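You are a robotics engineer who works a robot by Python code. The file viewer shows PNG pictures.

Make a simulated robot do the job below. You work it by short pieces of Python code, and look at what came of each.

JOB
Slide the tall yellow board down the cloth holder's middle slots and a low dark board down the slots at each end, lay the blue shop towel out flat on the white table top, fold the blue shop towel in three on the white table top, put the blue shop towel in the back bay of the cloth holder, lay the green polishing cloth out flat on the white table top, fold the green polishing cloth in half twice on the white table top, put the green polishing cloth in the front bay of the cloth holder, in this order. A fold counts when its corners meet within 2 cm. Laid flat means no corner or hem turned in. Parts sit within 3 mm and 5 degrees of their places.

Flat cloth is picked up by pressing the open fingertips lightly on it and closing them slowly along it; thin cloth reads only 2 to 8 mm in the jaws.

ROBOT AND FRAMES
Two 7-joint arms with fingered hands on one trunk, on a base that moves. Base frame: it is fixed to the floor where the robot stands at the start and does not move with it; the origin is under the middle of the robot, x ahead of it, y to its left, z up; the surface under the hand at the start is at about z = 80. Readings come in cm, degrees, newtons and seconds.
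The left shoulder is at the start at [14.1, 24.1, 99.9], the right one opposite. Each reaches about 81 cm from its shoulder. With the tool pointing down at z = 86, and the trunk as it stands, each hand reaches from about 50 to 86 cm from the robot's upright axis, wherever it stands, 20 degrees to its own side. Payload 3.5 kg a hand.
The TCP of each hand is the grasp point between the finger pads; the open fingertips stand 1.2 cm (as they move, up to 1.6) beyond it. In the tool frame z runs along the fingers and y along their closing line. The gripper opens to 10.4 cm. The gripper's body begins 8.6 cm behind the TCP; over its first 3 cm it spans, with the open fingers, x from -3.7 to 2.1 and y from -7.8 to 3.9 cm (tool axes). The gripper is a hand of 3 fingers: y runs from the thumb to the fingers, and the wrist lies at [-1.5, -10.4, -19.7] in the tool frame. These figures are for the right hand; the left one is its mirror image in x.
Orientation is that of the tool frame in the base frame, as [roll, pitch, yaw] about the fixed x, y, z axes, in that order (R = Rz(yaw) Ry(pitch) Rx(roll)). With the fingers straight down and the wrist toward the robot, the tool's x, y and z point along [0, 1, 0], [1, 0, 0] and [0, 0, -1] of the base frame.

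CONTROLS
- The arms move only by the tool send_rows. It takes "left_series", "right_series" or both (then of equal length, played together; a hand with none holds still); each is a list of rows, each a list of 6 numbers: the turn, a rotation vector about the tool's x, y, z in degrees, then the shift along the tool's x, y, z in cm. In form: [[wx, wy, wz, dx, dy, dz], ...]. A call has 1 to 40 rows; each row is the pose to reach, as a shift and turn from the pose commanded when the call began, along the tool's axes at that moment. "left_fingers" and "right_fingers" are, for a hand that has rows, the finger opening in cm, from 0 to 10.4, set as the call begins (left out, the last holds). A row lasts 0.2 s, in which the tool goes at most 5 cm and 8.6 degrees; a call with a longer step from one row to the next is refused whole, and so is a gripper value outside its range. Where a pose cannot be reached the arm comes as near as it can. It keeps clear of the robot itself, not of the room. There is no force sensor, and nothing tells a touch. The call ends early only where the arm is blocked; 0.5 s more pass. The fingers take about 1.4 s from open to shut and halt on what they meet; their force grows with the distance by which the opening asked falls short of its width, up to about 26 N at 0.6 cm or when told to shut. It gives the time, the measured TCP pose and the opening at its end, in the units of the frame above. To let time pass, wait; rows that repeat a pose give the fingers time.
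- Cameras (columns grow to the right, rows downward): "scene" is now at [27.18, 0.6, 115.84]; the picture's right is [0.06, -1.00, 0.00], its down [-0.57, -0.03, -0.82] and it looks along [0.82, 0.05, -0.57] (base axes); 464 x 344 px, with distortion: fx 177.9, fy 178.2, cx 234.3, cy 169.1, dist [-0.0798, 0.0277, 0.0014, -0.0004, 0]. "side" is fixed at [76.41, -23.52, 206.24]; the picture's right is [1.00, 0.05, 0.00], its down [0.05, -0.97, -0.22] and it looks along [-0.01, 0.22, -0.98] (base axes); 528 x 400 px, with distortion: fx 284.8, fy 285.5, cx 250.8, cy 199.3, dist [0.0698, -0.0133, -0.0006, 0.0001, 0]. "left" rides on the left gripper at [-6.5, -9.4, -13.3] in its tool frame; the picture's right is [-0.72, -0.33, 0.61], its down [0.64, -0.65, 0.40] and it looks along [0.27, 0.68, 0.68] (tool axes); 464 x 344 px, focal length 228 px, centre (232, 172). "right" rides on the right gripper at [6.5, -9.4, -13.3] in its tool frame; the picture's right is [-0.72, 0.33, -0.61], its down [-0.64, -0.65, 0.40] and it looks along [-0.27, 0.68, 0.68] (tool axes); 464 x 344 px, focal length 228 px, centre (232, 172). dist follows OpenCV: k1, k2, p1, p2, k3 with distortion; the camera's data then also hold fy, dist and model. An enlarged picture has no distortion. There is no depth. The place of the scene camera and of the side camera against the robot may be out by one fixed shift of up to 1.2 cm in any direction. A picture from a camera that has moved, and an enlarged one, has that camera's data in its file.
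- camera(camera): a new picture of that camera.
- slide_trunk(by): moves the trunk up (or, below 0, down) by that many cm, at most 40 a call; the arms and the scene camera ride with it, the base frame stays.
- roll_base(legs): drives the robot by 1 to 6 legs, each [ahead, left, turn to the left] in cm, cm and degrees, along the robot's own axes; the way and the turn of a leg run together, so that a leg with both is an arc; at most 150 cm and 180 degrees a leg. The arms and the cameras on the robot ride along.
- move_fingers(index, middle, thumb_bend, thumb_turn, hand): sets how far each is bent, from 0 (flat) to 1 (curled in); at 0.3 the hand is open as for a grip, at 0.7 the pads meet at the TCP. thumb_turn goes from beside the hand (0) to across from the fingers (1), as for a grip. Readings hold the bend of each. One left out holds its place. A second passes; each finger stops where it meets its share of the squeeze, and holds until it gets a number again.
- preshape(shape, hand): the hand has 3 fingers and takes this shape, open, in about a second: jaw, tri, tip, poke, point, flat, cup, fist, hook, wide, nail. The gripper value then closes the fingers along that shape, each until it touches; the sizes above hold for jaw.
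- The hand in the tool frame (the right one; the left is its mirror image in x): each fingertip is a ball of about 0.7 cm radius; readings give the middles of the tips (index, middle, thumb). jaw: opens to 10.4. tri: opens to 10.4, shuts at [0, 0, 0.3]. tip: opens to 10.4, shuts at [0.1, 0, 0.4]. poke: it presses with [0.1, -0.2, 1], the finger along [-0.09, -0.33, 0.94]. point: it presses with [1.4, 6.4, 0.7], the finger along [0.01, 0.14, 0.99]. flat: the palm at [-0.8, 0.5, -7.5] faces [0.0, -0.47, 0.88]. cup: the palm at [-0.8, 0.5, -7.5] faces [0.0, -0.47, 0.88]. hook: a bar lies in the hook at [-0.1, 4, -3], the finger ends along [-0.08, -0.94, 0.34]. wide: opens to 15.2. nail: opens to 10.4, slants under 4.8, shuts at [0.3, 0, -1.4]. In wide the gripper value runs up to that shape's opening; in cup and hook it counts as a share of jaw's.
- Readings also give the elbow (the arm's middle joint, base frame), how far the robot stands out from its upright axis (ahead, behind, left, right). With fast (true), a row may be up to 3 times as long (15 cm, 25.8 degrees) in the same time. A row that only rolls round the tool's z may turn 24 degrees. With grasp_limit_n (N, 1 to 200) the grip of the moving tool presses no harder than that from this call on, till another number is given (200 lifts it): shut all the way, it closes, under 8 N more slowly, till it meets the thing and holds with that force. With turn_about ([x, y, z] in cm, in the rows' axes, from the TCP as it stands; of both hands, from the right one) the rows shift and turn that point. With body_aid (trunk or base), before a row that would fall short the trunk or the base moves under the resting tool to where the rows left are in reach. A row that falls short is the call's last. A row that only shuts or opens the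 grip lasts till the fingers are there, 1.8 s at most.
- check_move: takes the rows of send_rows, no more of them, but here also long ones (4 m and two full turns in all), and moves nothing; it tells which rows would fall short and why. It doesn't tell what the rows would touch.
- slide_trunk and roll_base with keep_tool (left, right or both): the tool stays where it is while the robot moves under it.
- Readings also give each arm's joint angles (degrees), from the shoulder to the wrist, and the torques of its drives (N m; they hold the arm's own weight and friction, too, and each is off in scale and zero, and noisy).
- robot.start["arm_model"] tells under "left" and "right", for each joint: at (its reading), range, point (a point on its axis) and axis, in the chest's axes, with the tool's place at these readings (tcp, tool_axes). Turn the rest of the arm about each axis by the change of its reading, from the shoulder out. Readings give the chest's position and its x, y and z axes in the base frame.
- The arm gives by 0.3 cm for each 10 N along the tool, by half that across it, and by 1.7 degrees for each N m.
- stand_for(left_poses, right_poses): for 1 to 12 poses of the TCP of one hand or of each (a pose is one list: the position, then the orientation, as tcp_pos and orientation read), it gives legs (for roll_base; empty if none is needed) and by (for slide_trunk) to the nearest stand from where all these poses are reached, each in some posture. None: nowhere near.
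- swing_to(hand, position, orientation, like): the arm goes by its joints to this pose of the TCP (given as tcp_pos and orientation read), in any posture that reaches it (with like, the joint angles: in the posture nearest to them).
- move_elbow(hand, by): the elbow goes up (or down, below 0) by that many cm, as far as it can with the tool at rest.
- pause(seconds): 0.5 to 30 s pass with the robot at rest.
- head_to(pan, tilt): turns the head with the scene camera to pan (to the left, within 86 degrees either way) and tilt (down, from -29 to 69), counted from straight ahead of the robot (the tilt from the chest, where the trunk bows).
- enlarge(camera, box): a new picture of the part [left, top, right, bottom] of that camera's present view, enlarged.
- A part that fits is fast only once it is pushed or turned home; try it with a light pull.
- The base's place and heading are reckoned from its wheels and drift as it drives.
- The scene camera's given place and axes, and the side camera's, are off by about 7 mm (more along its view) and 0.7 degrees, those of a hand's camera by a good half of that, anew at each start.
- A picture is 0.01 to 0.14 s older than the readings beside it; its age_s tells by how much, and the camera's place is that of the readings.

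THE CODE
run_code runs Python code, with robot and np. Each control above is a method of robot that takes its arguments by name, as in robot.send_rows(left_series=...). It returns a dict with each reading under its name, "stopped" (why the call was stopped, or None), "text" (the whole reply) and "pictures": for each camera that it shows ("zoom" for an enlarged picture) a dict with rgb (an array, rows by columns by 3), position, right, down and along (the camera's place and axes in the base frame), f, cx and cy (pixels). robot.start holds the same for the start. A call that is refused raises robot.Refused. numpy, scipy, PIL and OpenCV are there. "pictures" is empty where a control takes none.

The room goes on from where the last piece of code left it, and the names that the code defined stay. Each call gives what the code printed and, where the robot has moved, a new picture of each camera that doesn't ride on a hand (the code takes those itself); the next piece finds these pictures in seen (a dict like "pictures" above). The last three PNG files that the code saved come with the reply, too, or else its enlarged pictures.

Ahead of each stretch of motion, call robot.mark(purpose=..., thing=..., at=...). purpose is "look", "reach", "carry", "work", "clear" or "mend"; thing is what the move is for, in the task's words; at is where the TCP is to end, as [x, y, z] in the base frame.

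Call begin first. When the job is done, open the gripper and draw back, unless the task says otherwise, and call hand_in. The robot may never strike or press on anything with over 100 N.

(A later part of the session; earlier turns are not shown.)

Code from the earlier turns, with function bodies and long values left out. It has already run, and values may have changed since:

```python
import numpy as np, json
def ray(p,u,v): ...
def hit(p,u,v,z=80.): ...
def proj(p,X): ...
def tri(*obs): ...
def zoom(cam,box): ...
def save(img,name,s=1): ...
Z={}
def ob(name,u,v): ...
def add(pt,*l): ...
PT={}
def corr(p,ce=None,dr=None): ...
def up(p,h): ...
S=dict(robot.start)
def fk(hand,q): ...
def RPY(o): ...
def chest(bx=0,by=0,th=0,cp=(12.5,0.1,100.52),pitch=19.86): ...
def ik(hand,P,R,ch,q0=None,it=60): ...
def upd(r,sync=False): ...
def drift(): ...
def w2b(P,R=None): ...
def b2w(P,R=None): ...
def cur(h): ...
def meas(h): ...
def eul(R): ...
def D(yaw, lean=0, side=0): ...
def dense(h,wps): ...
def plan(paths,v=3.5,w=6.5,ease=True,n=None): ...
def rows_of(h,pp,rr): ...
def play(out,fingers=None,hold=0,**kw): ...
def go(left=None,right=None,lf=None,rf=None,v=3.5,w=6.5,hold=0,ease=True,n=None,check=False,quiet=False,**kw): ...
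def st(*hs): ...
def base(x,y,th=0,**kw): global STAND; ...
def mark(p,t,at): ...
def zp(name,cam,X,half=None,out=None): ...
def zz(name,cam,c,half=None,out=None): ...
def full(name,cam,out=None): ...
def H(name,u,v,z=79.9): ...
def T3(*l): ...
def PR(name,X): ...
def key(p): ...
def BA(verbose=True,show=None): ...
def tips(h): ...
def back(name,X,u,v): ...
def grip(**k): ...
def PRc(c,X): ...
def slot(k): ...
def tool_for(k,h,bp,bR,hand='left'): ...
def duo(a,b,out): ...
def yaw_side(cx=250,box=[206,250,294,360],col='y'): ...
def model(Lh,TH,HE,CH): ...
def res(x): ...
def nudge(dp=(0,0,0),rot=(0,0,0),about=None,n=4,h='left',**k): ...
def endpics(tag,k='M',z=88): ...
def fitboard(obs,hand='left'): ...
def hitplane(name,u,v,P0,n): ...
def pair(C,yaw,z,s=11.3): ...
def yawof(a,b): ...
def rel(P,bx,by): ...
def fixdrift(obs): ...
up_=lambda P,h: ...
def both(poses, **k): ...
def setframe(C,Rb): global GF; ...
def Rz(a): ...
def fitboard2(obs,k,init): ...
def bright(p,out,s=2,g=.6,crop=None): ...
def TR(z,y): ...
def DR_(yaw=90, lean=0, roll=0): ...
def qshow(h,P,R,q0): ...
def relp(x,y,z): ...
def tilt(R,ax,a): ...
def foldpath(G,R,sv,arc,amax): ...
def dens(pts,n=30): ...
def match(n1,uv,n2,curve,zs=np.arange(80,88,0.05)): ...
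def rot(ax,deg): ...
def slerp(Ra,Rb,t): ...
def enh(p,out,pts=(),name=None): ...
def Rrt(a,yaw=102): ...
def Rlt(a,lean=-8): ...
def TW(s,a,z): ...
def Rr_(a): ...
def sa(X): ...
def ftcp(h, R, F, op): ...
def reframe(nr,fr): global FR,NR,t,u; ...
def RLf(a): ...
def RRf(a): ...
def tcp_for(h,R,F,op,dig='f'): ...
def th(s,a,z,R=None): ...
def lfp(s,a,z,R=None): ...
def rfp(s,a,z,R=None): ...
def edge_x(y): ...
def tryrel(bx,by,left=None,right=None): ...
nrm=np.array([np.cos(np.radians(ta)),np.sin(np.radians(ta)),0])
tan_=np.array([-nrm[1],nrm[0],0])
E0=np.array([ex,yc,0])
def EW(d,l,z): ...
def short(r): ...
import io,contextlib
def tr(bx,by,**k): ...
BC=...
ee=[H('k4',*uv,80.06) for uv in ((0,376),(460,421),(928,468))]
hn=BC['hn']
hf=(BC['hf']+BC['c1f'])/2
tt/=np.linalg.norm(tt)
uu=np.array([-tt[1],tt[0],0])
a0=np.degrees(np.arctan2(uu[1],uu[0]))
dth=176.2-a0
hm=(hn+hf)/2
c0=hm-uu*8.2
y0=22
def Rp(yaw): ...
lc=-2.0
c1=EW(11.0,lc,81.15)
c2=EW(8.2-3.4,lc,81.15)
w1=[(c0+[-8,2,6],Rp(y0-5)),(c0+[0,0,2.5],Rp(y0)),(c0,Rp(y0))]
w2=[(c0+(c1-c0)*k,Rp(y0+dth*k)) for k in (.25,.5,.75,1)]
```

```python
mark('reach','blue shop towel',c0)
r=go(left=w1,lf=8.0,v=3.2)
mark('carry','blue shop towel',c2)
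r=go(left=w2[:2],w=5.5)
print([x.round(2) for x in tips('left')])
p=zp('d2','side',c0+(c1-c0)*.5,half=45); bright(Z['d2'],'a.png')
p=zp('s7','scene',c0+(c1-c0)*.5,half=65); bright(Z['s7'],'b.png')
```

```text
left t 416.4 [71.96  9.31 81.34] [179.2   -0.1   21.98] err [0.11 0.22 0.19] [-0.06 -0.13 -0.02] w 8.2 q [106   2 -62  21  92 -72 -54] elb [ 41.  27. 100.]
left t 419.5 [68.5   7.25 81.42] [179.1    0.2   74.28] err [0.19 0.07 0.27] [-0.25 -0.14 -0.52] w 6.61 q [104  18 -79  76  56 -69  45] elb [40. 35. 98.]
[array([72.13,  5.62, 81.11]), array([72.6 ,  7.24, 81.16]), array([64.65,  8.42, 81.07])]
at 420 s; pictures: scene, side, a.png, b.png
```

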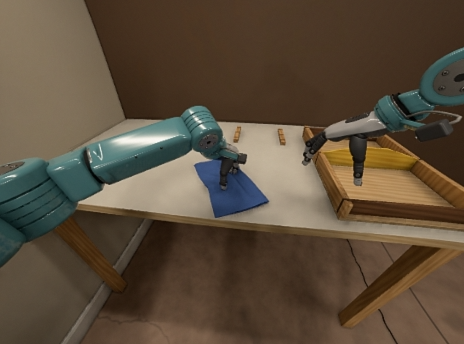

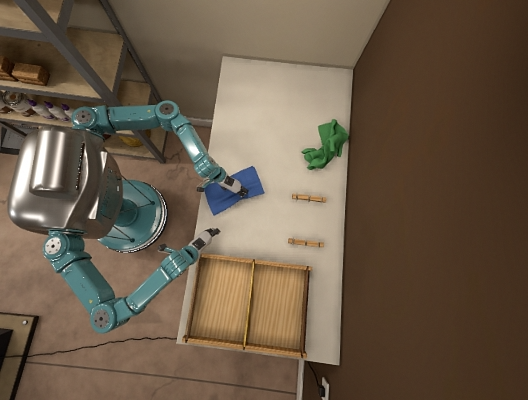

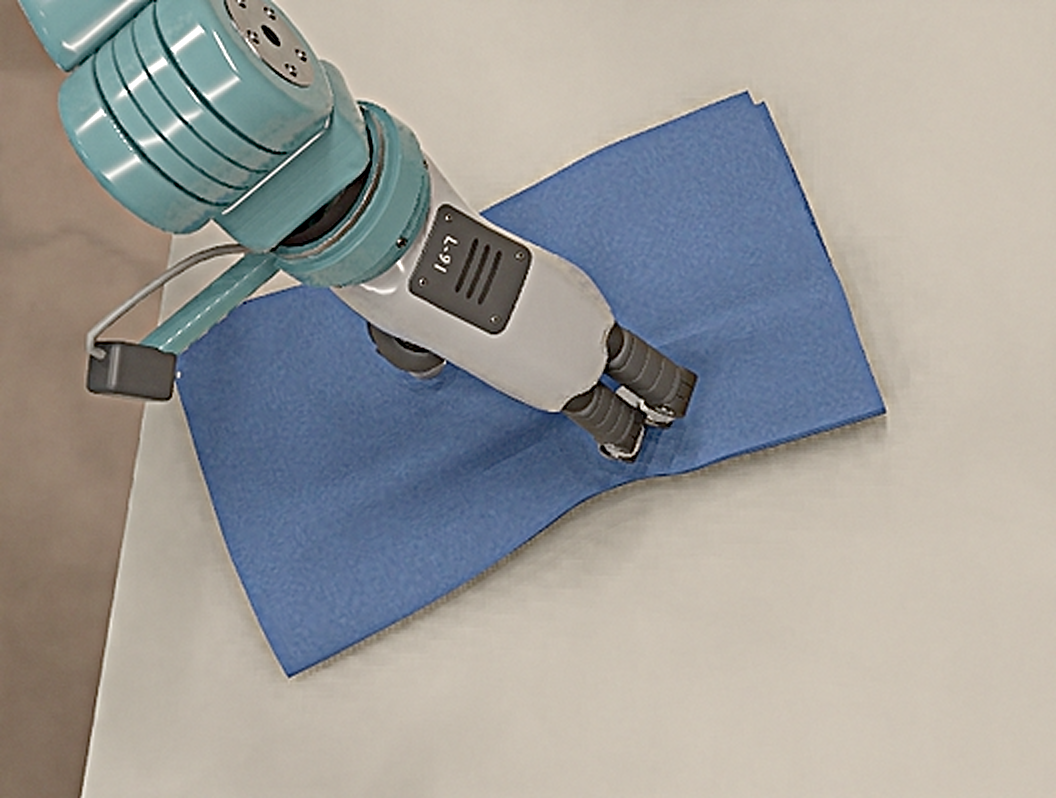

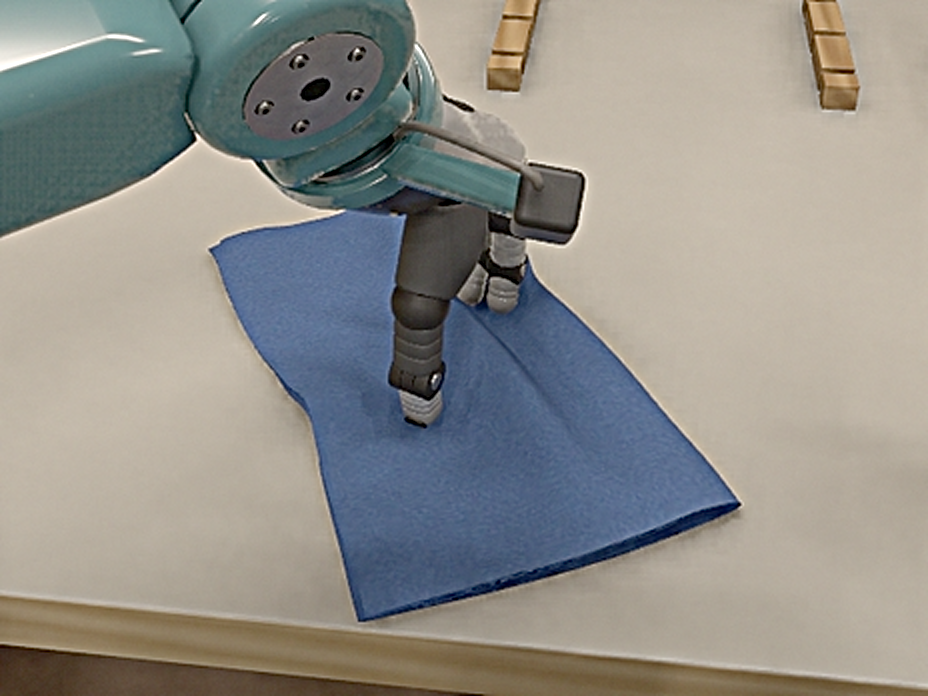

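```python
dz=np.array([0,0,0.14])
w3=[(c0+(c1-c0)*.55+dz,Rp(y0+dth*.55)),(c0+(c1-c0)*.75+dz,Rp(y0+dth*.75)),(c1+dz,Rp(y0+dth))]
r=go(left=w3,w=5.5)
print([x.round(2) for x in tips('left')])
p=zp('d2','side',c1,half=45); bright(Z['d2'],'a.png')
p=zp('s7','scene',c1,half=65); bright(Z['s7'],'b.png')
p=full('r1','right'); bright(p,'c.png')
```

```text
left t 422.2 [64.76  5.31 81.42] [179.3    0.2  127.48] err [-0.02  0.04  0.13] [-0.16 -0.12 -0.12] w 6.56 q [ 105    0  -81   67   44 -104   97] elb [41. 26. 98.]
[array([68.24,  7.24, 81.1 ]), array([67.22,  8.59, 81.14]), array([61.51,  2.93, 81.08])]
at 422 s; pictures: scene, side, a.png, b.png, c.png
```

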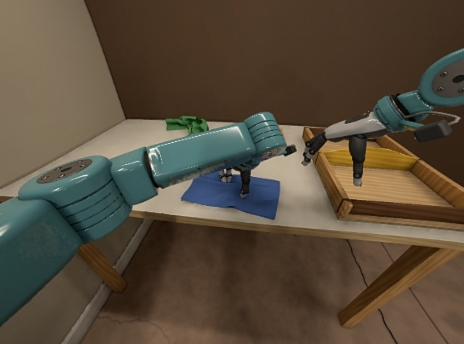

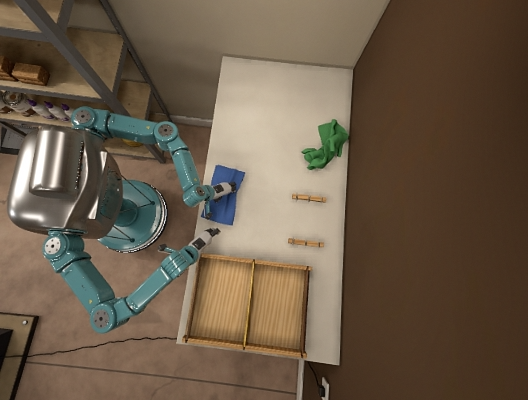

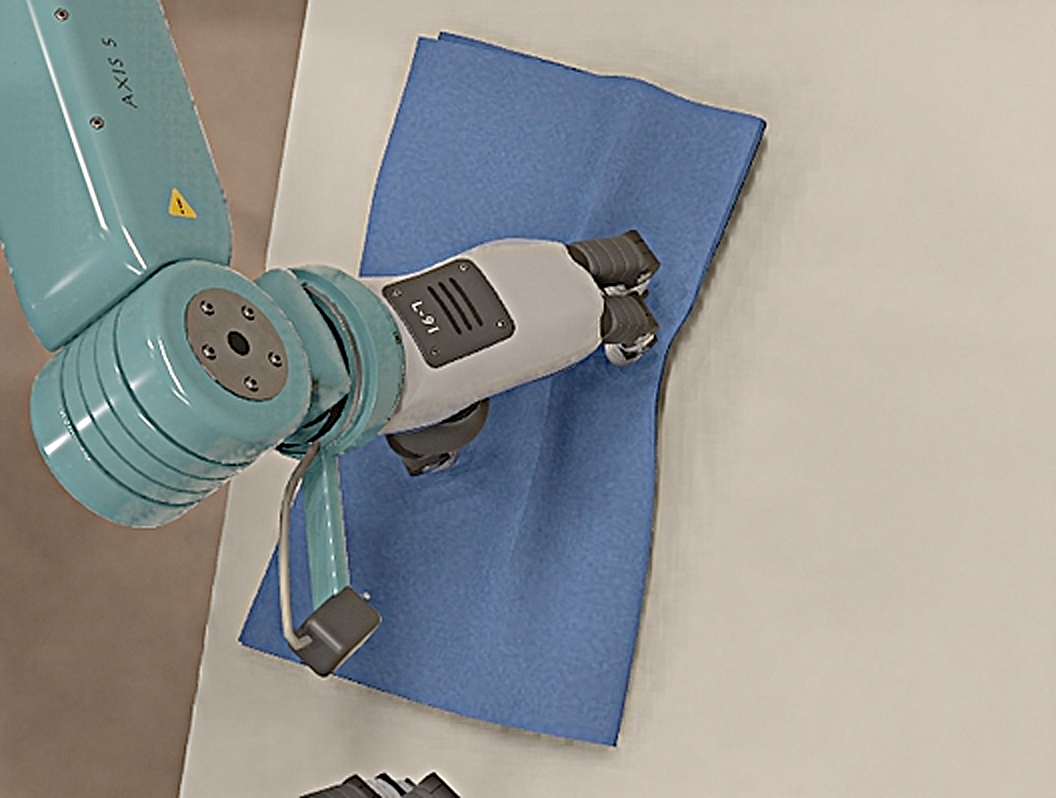

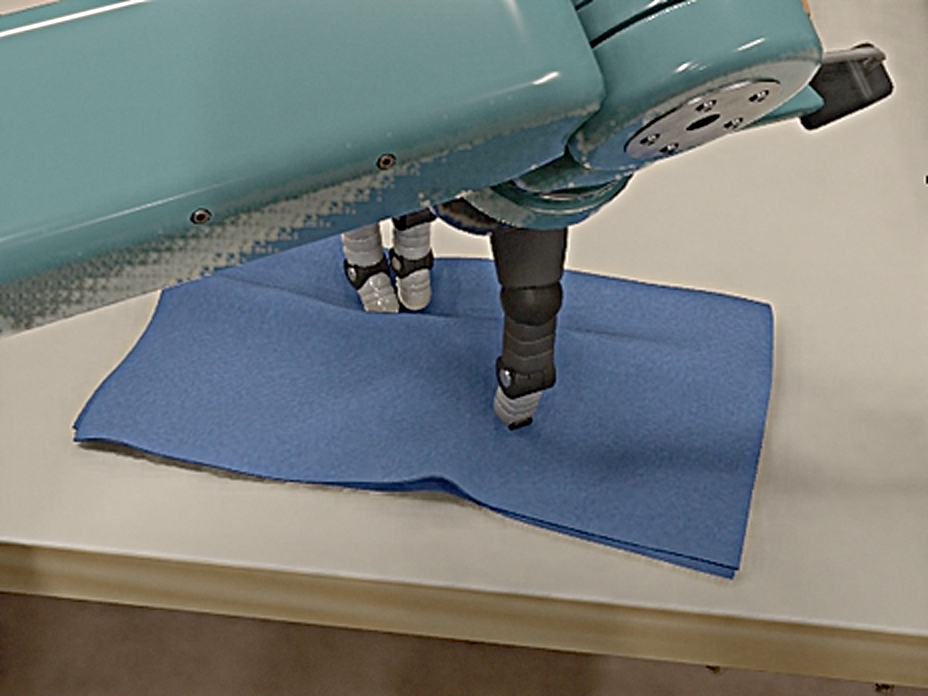

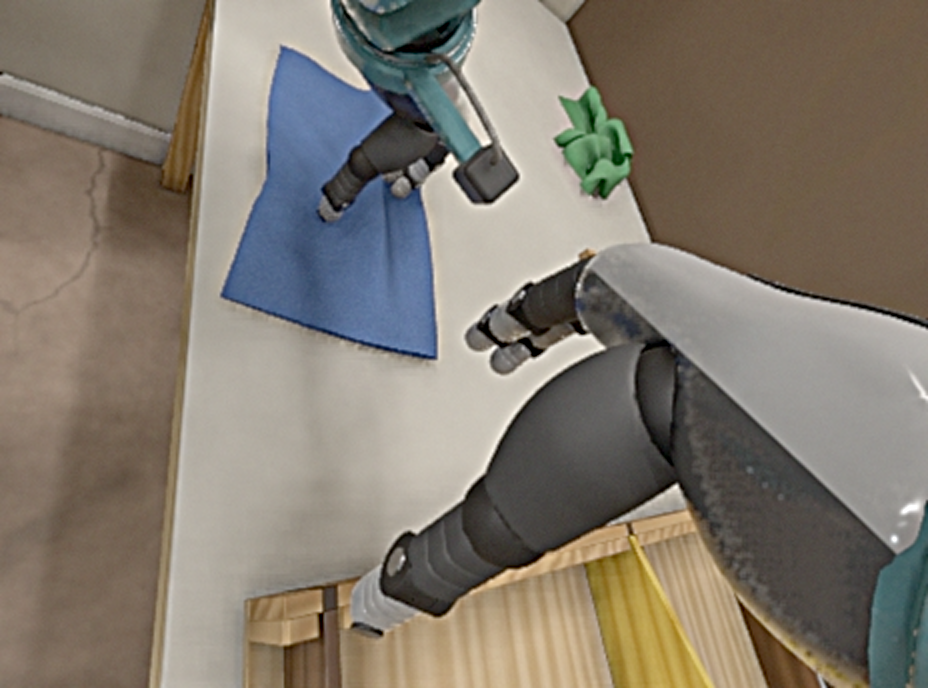

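```python
def dl(X): d=np.array(X)-E0; return np.round([d@nrm,d@tan_,X[2]],2)
for nm,uv in (('hemL',(418,38)),('c1L',(441,32)),('hemR',(239,641)),('c2L',(765,122)),('c2R',(616,745)),('edge',(305,0)),('edge',(180,790))): print(nm,dl(H('d2',*uv,80.1 if nm=='edge' else 80.6)))
print(dl(H('s7',74,438,80.3)),dl(H('s7',734,577,80.3)),dl(H('s7',440,490,80.3)),[dl(x) for x in tips('left')])
```

```text
hemL [ 4.58 11.95 80.6 ]
c1L [ 5.44 12.3  80.6 ]
hemR [  1.26 -12.54  80.6 ]
c2L [18.53 10.1  80.6 ]
c2R [ 15.88 -14.81  80.6 ]
edge [-0.16 13.17 80.1 ]
edge [ -0.17 -18.31  80.1 ]
[ 4.82 12.25 80.3 ] [  1.15 -12.43  80.3 ] [ 3.86 -2.   80.3 ] [array([14.33,  0.19, 81.1 ]), array([13.22,  1.46, 81.14]), array([ 7.9 , -4.56, 81.08])]
at 422 s; pictures: none, as the robot has not moved
```

```python
c2=c1+dz-nrm*6.5
w4=[(c1+dz-nrm*2.5,Rp(y0+dth+7)),(c2,Rp(y0+dth+8.5))]
r=go(left=w4,check=True)
if 'every row' in r['text']:
    mark('carry','blue shop towel',c2)
    r=go(left=w4,lf=8.8,v=1.3,w=4)
    print([dl(x) for x in tips('left')])
    p=zp('d2','side',c2,half=45); bright(Z['d2'],'a.png')
    p=zp('s7','scene',c2-nrm*4,half=70); bright(Z['s7'],'b.png')
    p=zp('r5','right',EW(-1,-4,80),half=110); bright(Z['r5'],'c.png')
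```

```text
check 3 every row is in reach
left fingertips at the last pose, as now bent (base frame): [[60.8, 9.9, 80.9], [59.6, 11.0, 80.9], [54.8, 4.5, 80.9]]
left t 424.1 [58.3   5.77 81.36] [179.3    0.2  135.98] err [0.01 0.06 0.07] [-0.14 -0.14 -0.12] w 8.63 q [ 110    4  -90   83   58 -111  120] elb [ 41.  28. 101.]
[array([ 8.22,  1.57, 80.95]), array([ 7.04,  2.73, 81.13]), array([ 1.08, -5.91, 81.08])]
at 424 s; pictures: scene, side, a.png, b.png, c.png
```

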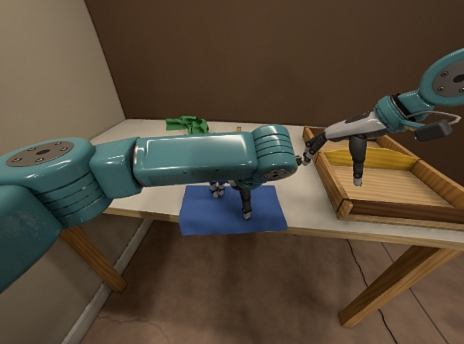

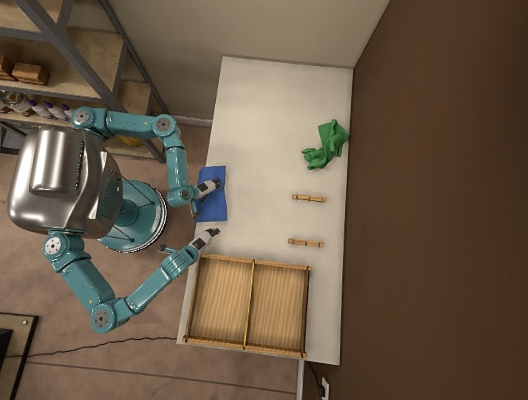

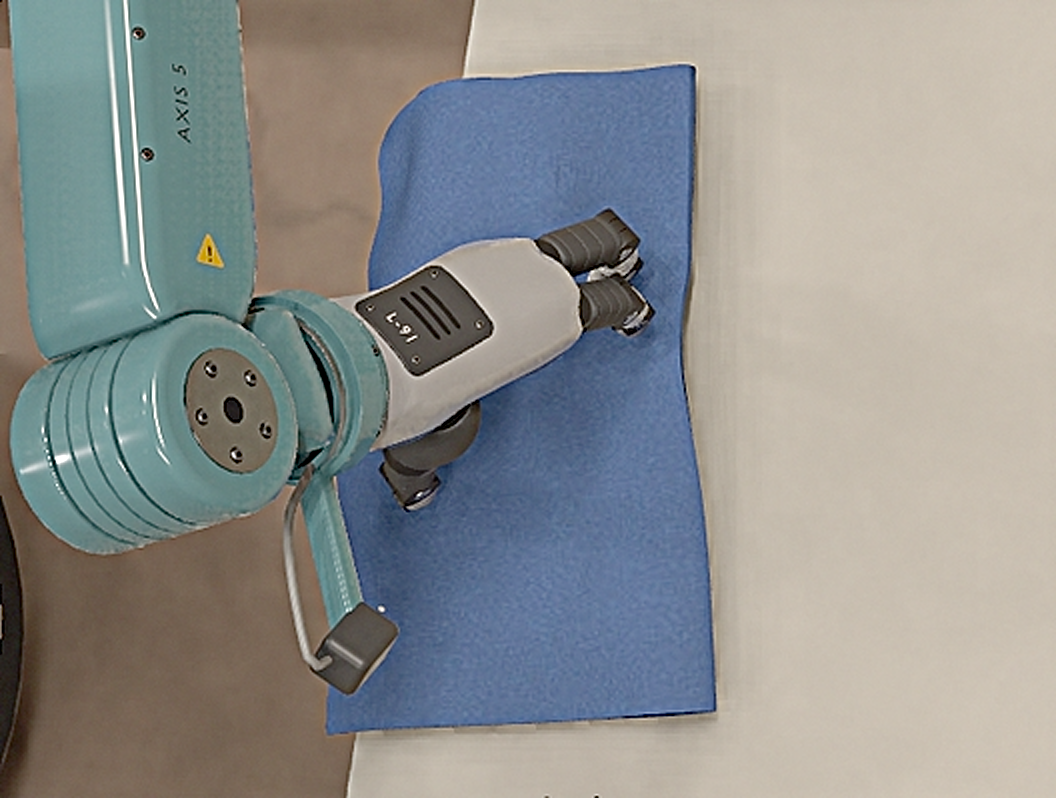

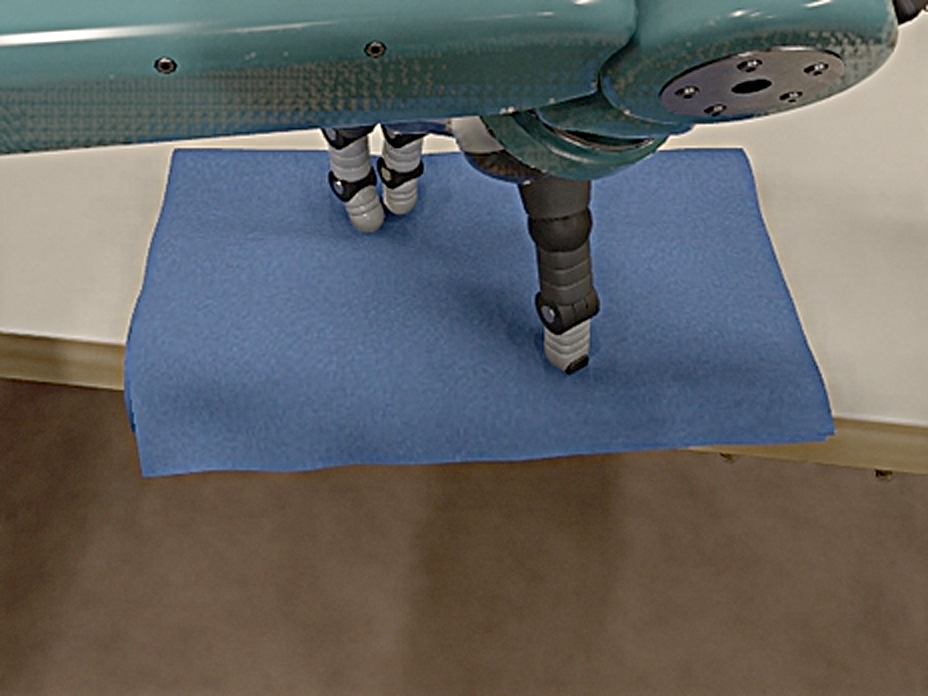

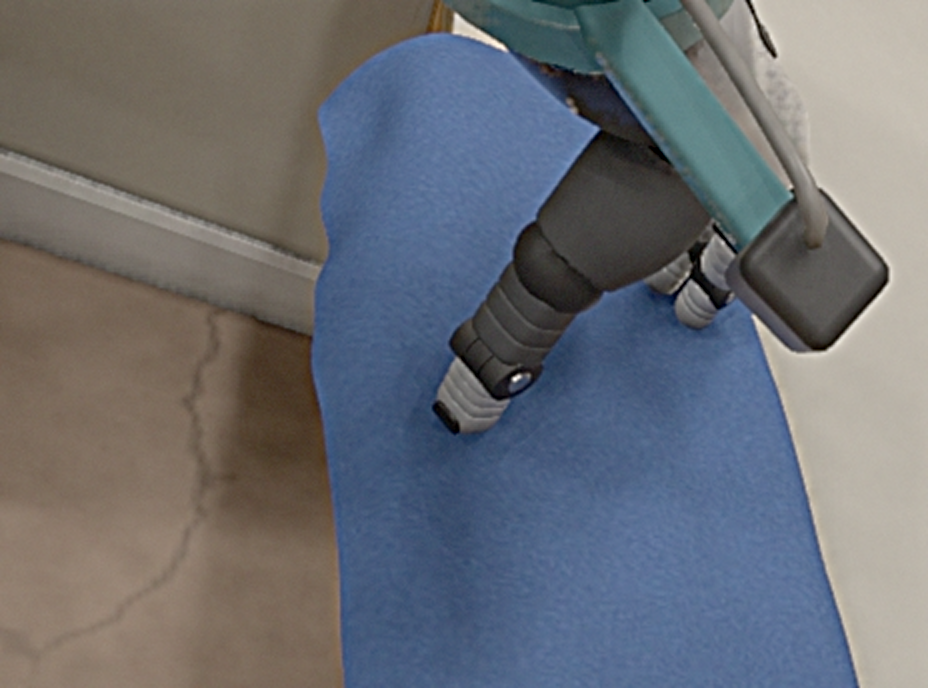

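```python
A_=dl(H('d2',694,66,80.7));B_=dl(H('d2',716,711,80.7));print(A_,B_,dl(H('d2',327,734,80.5)))
da=np.degrees(np.arctan2(B_[0]-A_[0],A_[1]-B_[1])); print('over',da)
# turn back about the TCP and set the mean overhang to 3.1
mid=(A_[0]+B_[0])/2; print('mean overhang',13.9-mid)
P0,R0=cur('left')
c3=P0+nrm*(13.9-mid-3.15)+nrm*(0.0)
mark('carry','blue shop towel',c3)
r=go(left=[(c3,Rp(y0+dth+8.5-da-1.5))],v=1,w=3.5)
print([dl(x) for x in tips('left')])
p=zp('d2','side',c2,half=45); bright(Z['d2'],'a.png')
p=zp('s7','scene',c2-nrm*4,half=70); bright(Z['s7'],'b.png')
p=zp('r5','right',EW(-1,-6,80),half=130); bright(Z['r5'],'c.png')
```

```text
[ 9.01 12.25 80.7 ] [ 13.24 -12.93  80.7 ] [ -1.16 -15.44  80.5 ]
over 9.536104640376477
mean overhang 2.7750000000000004
left t 425.8 [57.76  5.7  81.44] [179.1    0.1  124.88] err [-0.15 -0.03  0.15] [ 0.03 -0.22 -0.18] w 8.69 q [ 116    8  -96   90   63 -102  116] elb [ 41.  29. 103.]
[array([ 8.29,  0.69, 81.05]), array([ 7.14,  1.88, 81.17]), array([-0.04, -5.28, 81.06])]
at 427 s; pictures: scene, side, a.png, b.png, c.png
```

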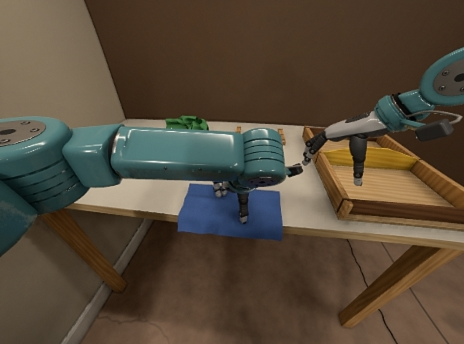

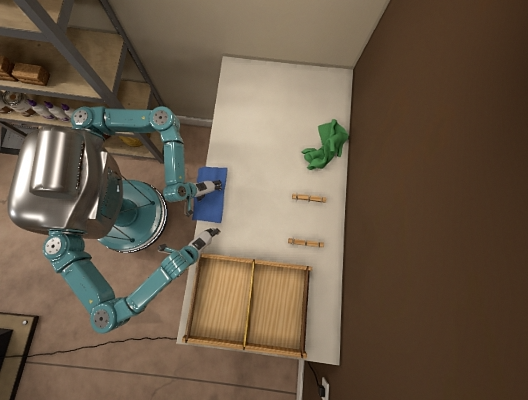

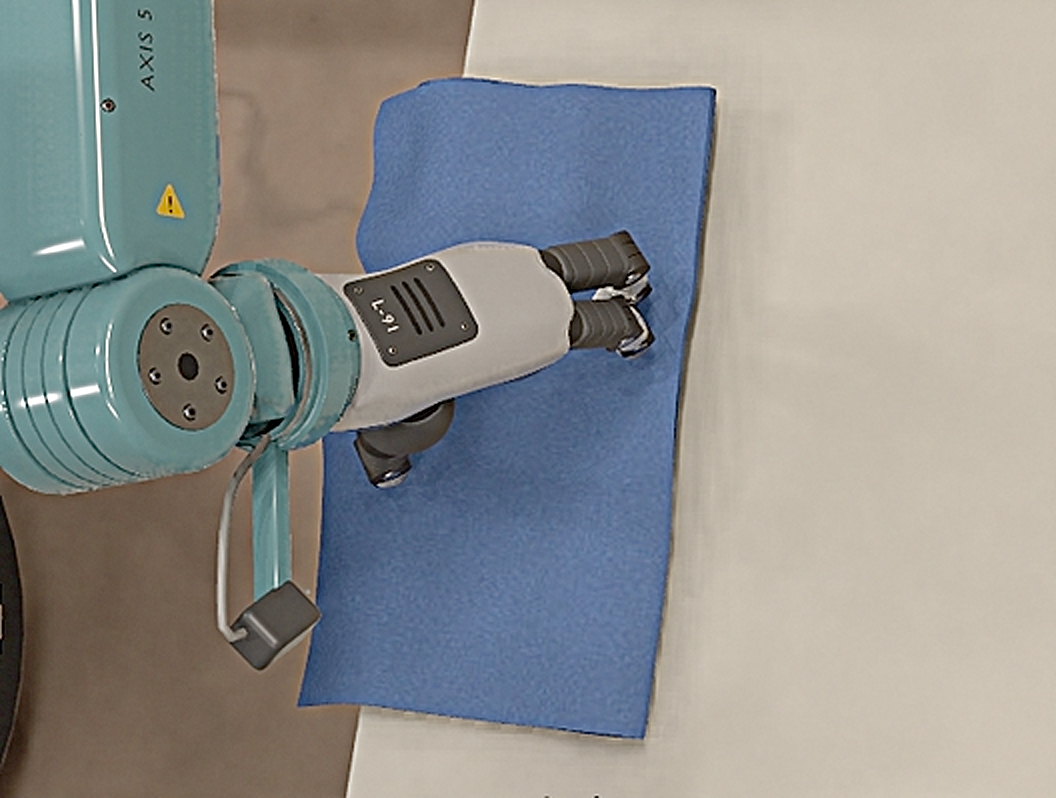

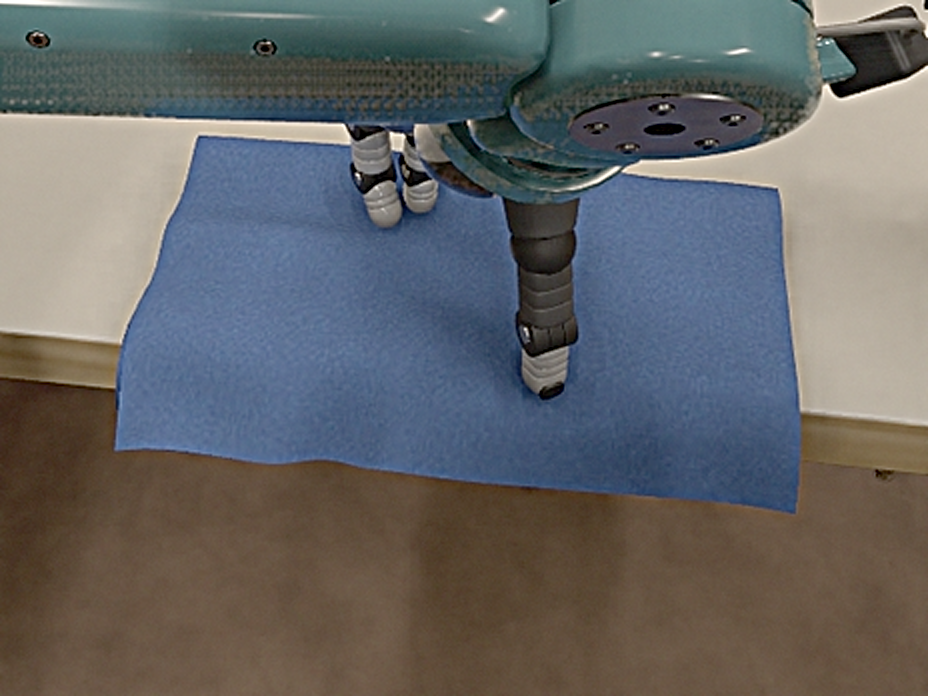

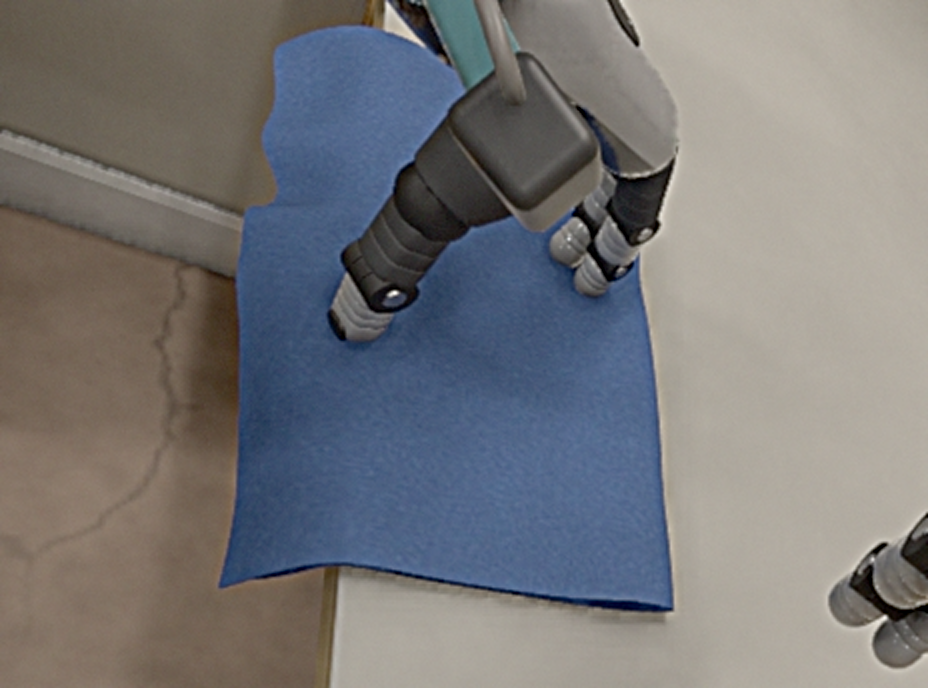

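```python
print('R',dl(T3(('s7',796,513),('r5',219,588),('d2',298,706))[0]))
print('L',dl(T3(('s7',115,449),('r5',277,44),('d2',383,102))[0]))
print('c2',dl(H('d2',716,88,80.7)),dl(H('d2',645,738,80.7)))
cv=[(115,449),(200,457),(270,464),(330,460),(420,473),(560,488),(700,502),(796,513)]
for uv in [(374,150),(368,200),(357,240),(322,470),(318,570),(308,655)]:
    m=match('d2',uv,'s7',cv,np.arange(76,82,0.05)); print(uv,dl(m[0]),m[1])
```

```text
R [ -2.91 -14.28  77.73]
L [-3.45 10.29 78.06]
c2 [ 9.99 11.45 80.7 ] [ 10.73 -14.25  80.7 ]
(374, 150) [-3.45  8.11 78.3 ] 0.5
(368, 200) [-3.38  6.06 78.2 ] 0.3
(357, 240) [-3.51  4.32 78.45] 0.5
(322, 470) [-3.37 -5.05 78.6 ] 0.7
(318, 570) [-3.02 -8.89 78.1 ] 0.7
(308, 655) [ -2.9  -12.2   77.95] 0.4
at 427 s; pictures: none, as the robot has not moved
```

```python
for ln in (40,48,55):
  for yw in (12,22):
    RL_=D(86.2-yw,ln); RR_=D(86.2+yw,ln); op=6.5
    tl=lambda d,l,z:(tcp_for('left',RL_,EW(d,l,z),op,'t'),RL_); trr=lambda d,l,z:(tcp_for('right',RR_,EW(d,l,z),op,'t'),RR_)
    wl=[(cur('left')[0]+[0,0,4],cur('left')[1]),(EW(1,6,88),D(90,20)),tl(-4.8,7.5,77),tl(-1.4,7.5,76.2),tl(-1.8,7.5,79.6)]
    wr=[(cur('right')[0]+[-1,0,0],cur('right')[1]),(EW(1,-17,88),D(110,20)),trr(-4.8,-10.8,77),trr(-1.4,-10.8,76.2),trr(-1.8,-10.8,79.6)]
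    with contextlib.redirect_stdout(io.StringIO()): r=go(left=wl,right=wr,check=True)
    print(ln,yw,[l_[:260] for l_ in r['text'].split('\n') if 'fingertips' not in l_])
print(S['chest position'])
```

```text
40 12 ['every row is in reach']
40 22 ['every row is in reach']
48 12 ['every row is in reach']
48 22 ['every row is in reach']
55 12 ['left hand would fall short: row 13 (row 13: joint 4 at its end (1 is at the shoulder); short by 0.7 cm and 2.0 degrees; another posture of the arm reaches the last pose; with body_aid the robot looks for a place from which the rows are in reach)']
55 22 ['left hand would fall short: row 14 (row 14: joint 4 at its end (1 is at the shoulder); short by 1.6 cm and 6.0 degrees; another posture of the arm reaches the last pose; with body_aid the robot looks for a place from which the rows are in reach)']
[8.88, 4.08, 100.72]
at 427 s; pictures: scene, side
```

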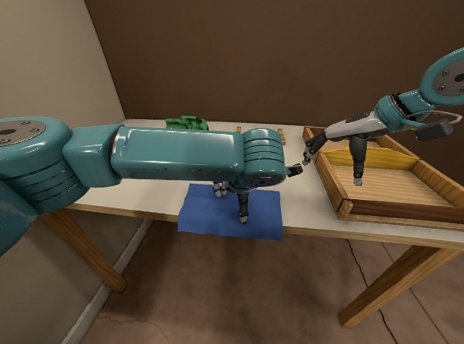

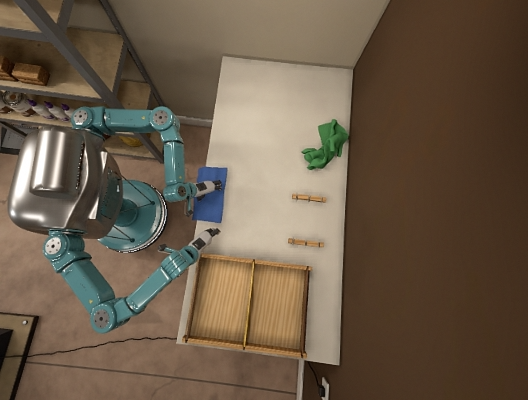

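```python
ln=50; yw=13; op=7.0
RL_=D(86.2-yw,ln); RR_=D(86.2+yw,ln); lL=7.3; lR=-10.5
tl=lambda d,z,o=7.0:(tcp_for('left',RL_,EW(d,lL,z),o,'t'),RL_)
trr=lambda d,z,o=7.0:(tcp_for('right',RR_,EW(d,lR,z),o,'t'),RR_)
PL,RL0=cur('left'); PR_,RR0=cur('right')
mark('reach','blue shop towel',tl(-1.4,75.8)[0])
w0l=[(PL+[0,0,2.2],RL0)]; w0r=[(PR_+[-1,0,0],RR0)]
wl=[(EW(1.5,4,87),D(95,18)),tl(-6.0,80),tl(-5.0,75.8)]
wr=[(EW(1,-17,89),D(112,20)),trr(-6.0,80),trr(-5.0,75.8)]
r=go(left=w0l+wl+[tl(-1.4,75.7),tl(-2,79)],right=w0r+wr+[trr(-1.4,75.7),trr(-2,79)],check=True)
if 'every row' in r['text']:
    r=go(left=w0l,n=1,ease=False,quiet=True)
    r=go(left=wl,right=wr,lf=op,rf=op,v=3,w=7)
    print([dl(x) for x in tips('left')],[dl(x) for x in tips('right')])
    p=full('l1','left'); bright(p,'a.png')
    p=full('r1','right'); bright(p,'b.png')
    p=zp('s7','scene',EW(-1,-1.5,79),half=75); bright(Z['s7'],'c.png')
```

```text
check 19 left hand would fall short: row 12, 13, 14, 15 (row 12: joint 4 at its end (1 is at the shoulder); short by 1.0 cm and 5.0 degrees; another posture of the arm reaches the last pose; with body_aid the robot looks for a place from which the rows are in reach)
right hand would fall short: row 12 (row 12: joint 4 at its end (1 is at the shoulder); short by 1.7 cm and 5.0 degrees; another posture of the arm reaches the last pose; with body_aid the robot looks for a place from which the rows are in reach)
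left fingertips at the last pose, as now bent (base frame): [[57.4, 14.7, 86.1], [57.8, 16.3, 86.1], [51.1, 17.2, 78.3]]
right fingertips at the last pose, as now bent (base frame): [[56.9, 0.8,
at 427 s; pictures: scene, side
```

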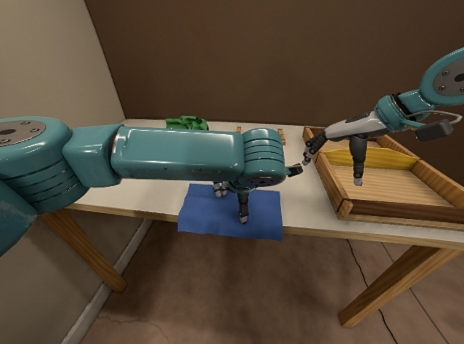

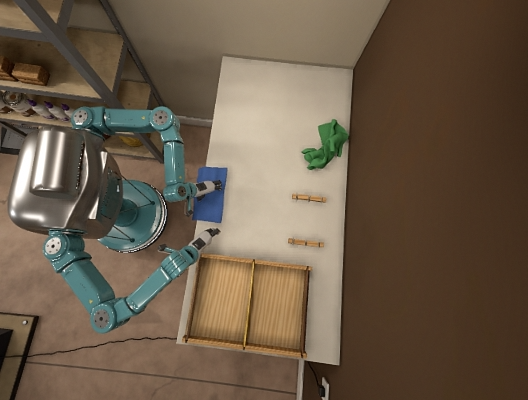

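```python
def tb(h,d,z,ln=50,o=7.0):
    R=D(86.2+(-yw if h=='left' else yw),ln); return (tcp_for(h,R,EW(d,lL if h=='left' else lR,z),o,'t'),R)
wl=[(EW(1.5,4,87),D(95,12)),tb('left',-5.3,80.5,28),tb('left',-5.0,77.5,40),tb('left',-4.3,75.9,47)]
wr=[(EW(1,-17,89),D(112,12)),tb('right',-5.3,80.5,28),tb('right',-5.0,77.5,40),tb('right',-4.3,75.9,47)]
r=go(left=w0l+wl+[tb('left',-1.4,75.7),tb('left',-2.1,78)],right=w0r+wr+[tb('right',-1.4,75.7),tb('right',-2.1,78)],check=True)
if 'every row' in r['text']:
    r=go(left=w0l,n=1,ease=False,quiet=True)
    r=go(left=wl,right=wr,lf=op,rf=op,v=3,w=7)
    print([dl(x) for x in tips('left')],[dl(x) for x in tips('right')])
    p=full('l1','left'); bright(p,'a.png')
    p=full('r1','right'); bright(p,'b.png')
    p=zp('s7','scene',EW(-1,-1.5,79),half=75); bright(Z['s7'],'c.png')
```

```text
check 17 every row is in reach
left fingertips at the last pose, as now bent (base frame): [[57.3, 14.7, 85.1], [57.7, 16.4, 85.1], [51.0, 17.2, 77.3]]
right fingertips at the last pose, as now bent (base frame): [[56.8, 0.8, 85.6], [57.1, -0.9, 85.6], [49.5, -1.1, 76.8]]
left t 431.8 [52.83 14.79 79.32] [133.    -0.3   72.98] err [0.08 0.02 0.1 ] [ 0.29 -0.09 -0.22] w 7.06 q [  97   51 -116  138  -30  -77  105] elb [31. 50. 95.]
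right t 431.8 [51.63 -1.82 79.17] [132.8    0.1   99.08] err [-0.02 -0.07 -0.05] [-0.07 -0.21 -0.12] w 7.13 q [  95   28 -113  133  -22 -100  103] elb [ 38. -32.  92.]
[array([ 1.37,  5.4 , 82.11]), array([ 1.8 ,  6.93, 82.13]), array([-4.23,  7.3 , 75.92])] [array([ 1.3 , -8.67, 82.04]), array([  1.64, -10.26,  82.07]), array([ -4.3 , -10.53,  75.83])]
at 432 s; pictures: scene, side, a.png, b.png, c.png
```

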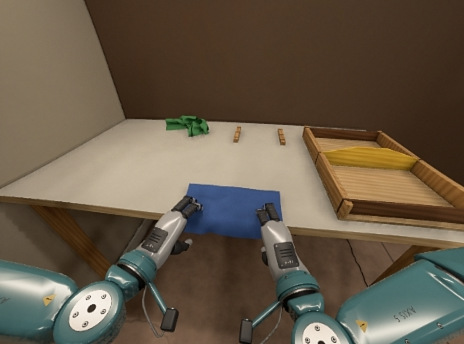

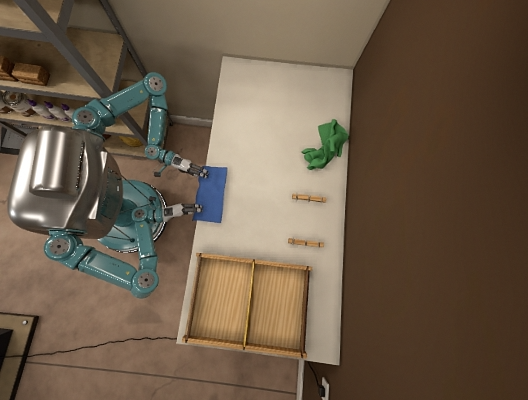

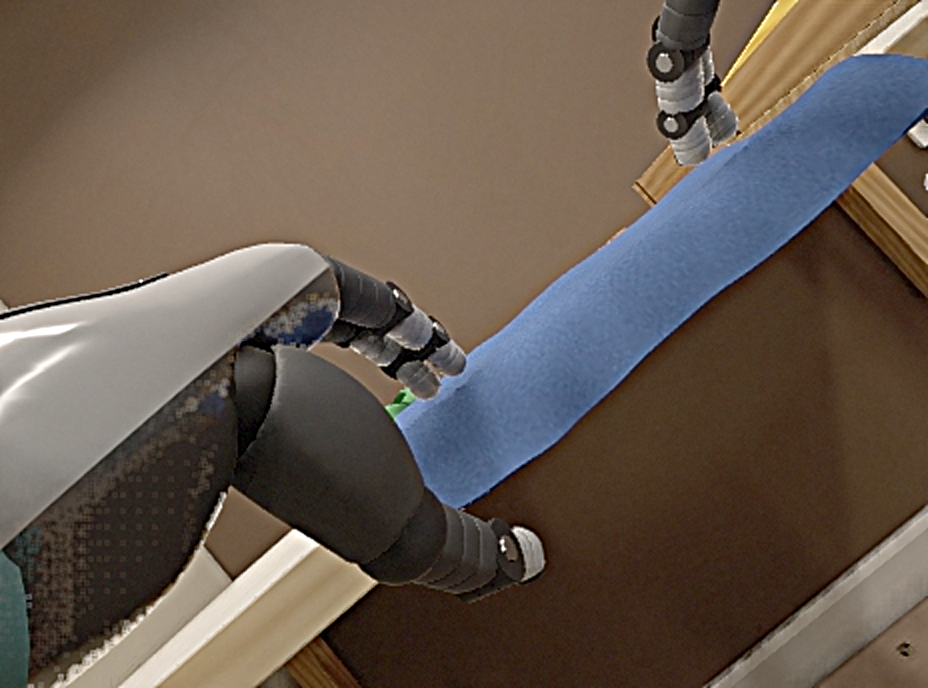

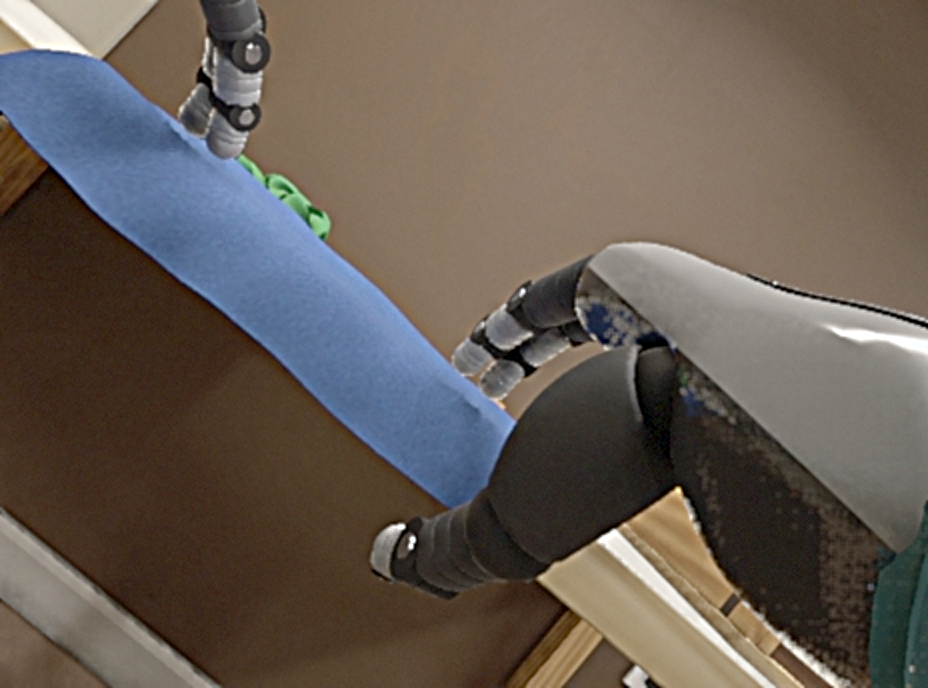

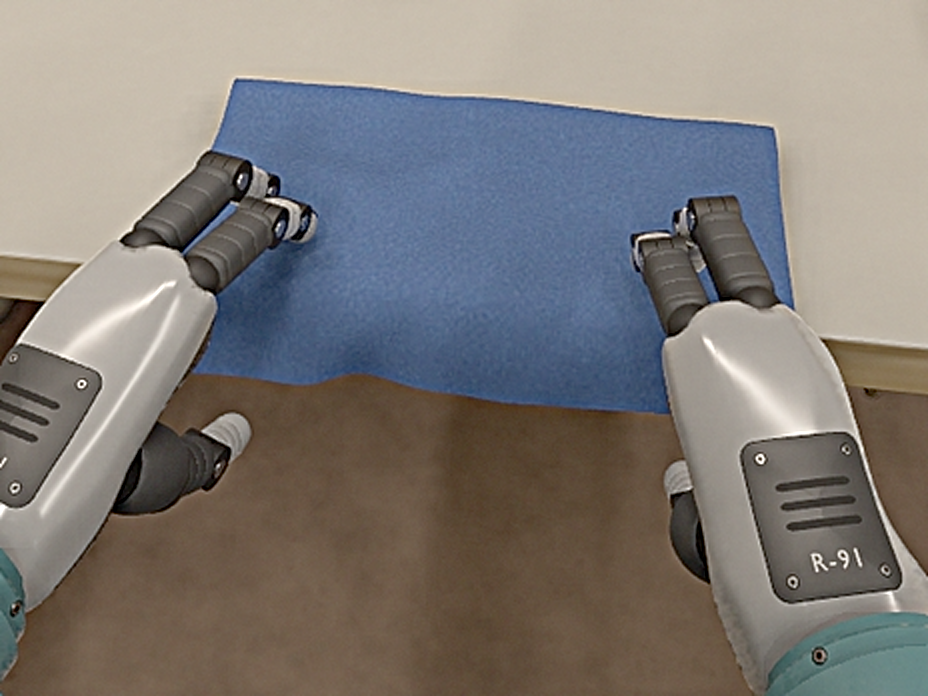

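```python
wl=[tb('left',-1.6,75.7),tb('left',-1.5,76.6),tb('left',-2.0,78.1)]
wr=[tb('right',-1.5,75.6),tb('right',-1.4,76.5),tb('right',-1.8,78.1)]
r=go(left=wl,right=wr,v=1.2)
print([dl(x) for x in tips('left')],[dl(x) for x in tips('right')])
p=zp('l5','left',tips('left')[2]+[0,0,1.5],half=95); bright(Z['l5'],'a.png')
p=zp('r5','right',tips('right')[2]+[0,0,1.5],half=95); bright(Z['r5'],'b.png')
p=zp('s7','scene',EW(-1,-1.5,79),half=75); bright(Z['s7'],'c.png')
```

```text
left t 433.5 [54.92 14.65 81.5 ] [130.1   -0.1   73.08] err [ 0.04 -0.03 -0.06] [ 0.12  0.07 -0.12] w 7.06 q [ 100   51 -114  136  -29  -74  106] elb [31. 50. 95.]
right t 433.5 [54.12 -2.02 81.55] [129.8    0.    99.18] err [ 0.15 -0.07 -0.01] [ 0.03 -0.2  -0.02] w 7.13 q [  98   29 -111  132  -22  -97  103] elb [ 38. -32.  93.]
[array([ 3.32,  5.44, 84.45]), array([ 3.76,  6.97, 84.46]), array([-1.97,  7.24, 77.97])] [array([ 3.65, -8.73, 84.58]), array([  3.98, -10.33,  84.6 ]), array([ -1.63, -10.52,  78.07])]
at 434 s; pictures: scene, side, a.png, b.png, c.png
```

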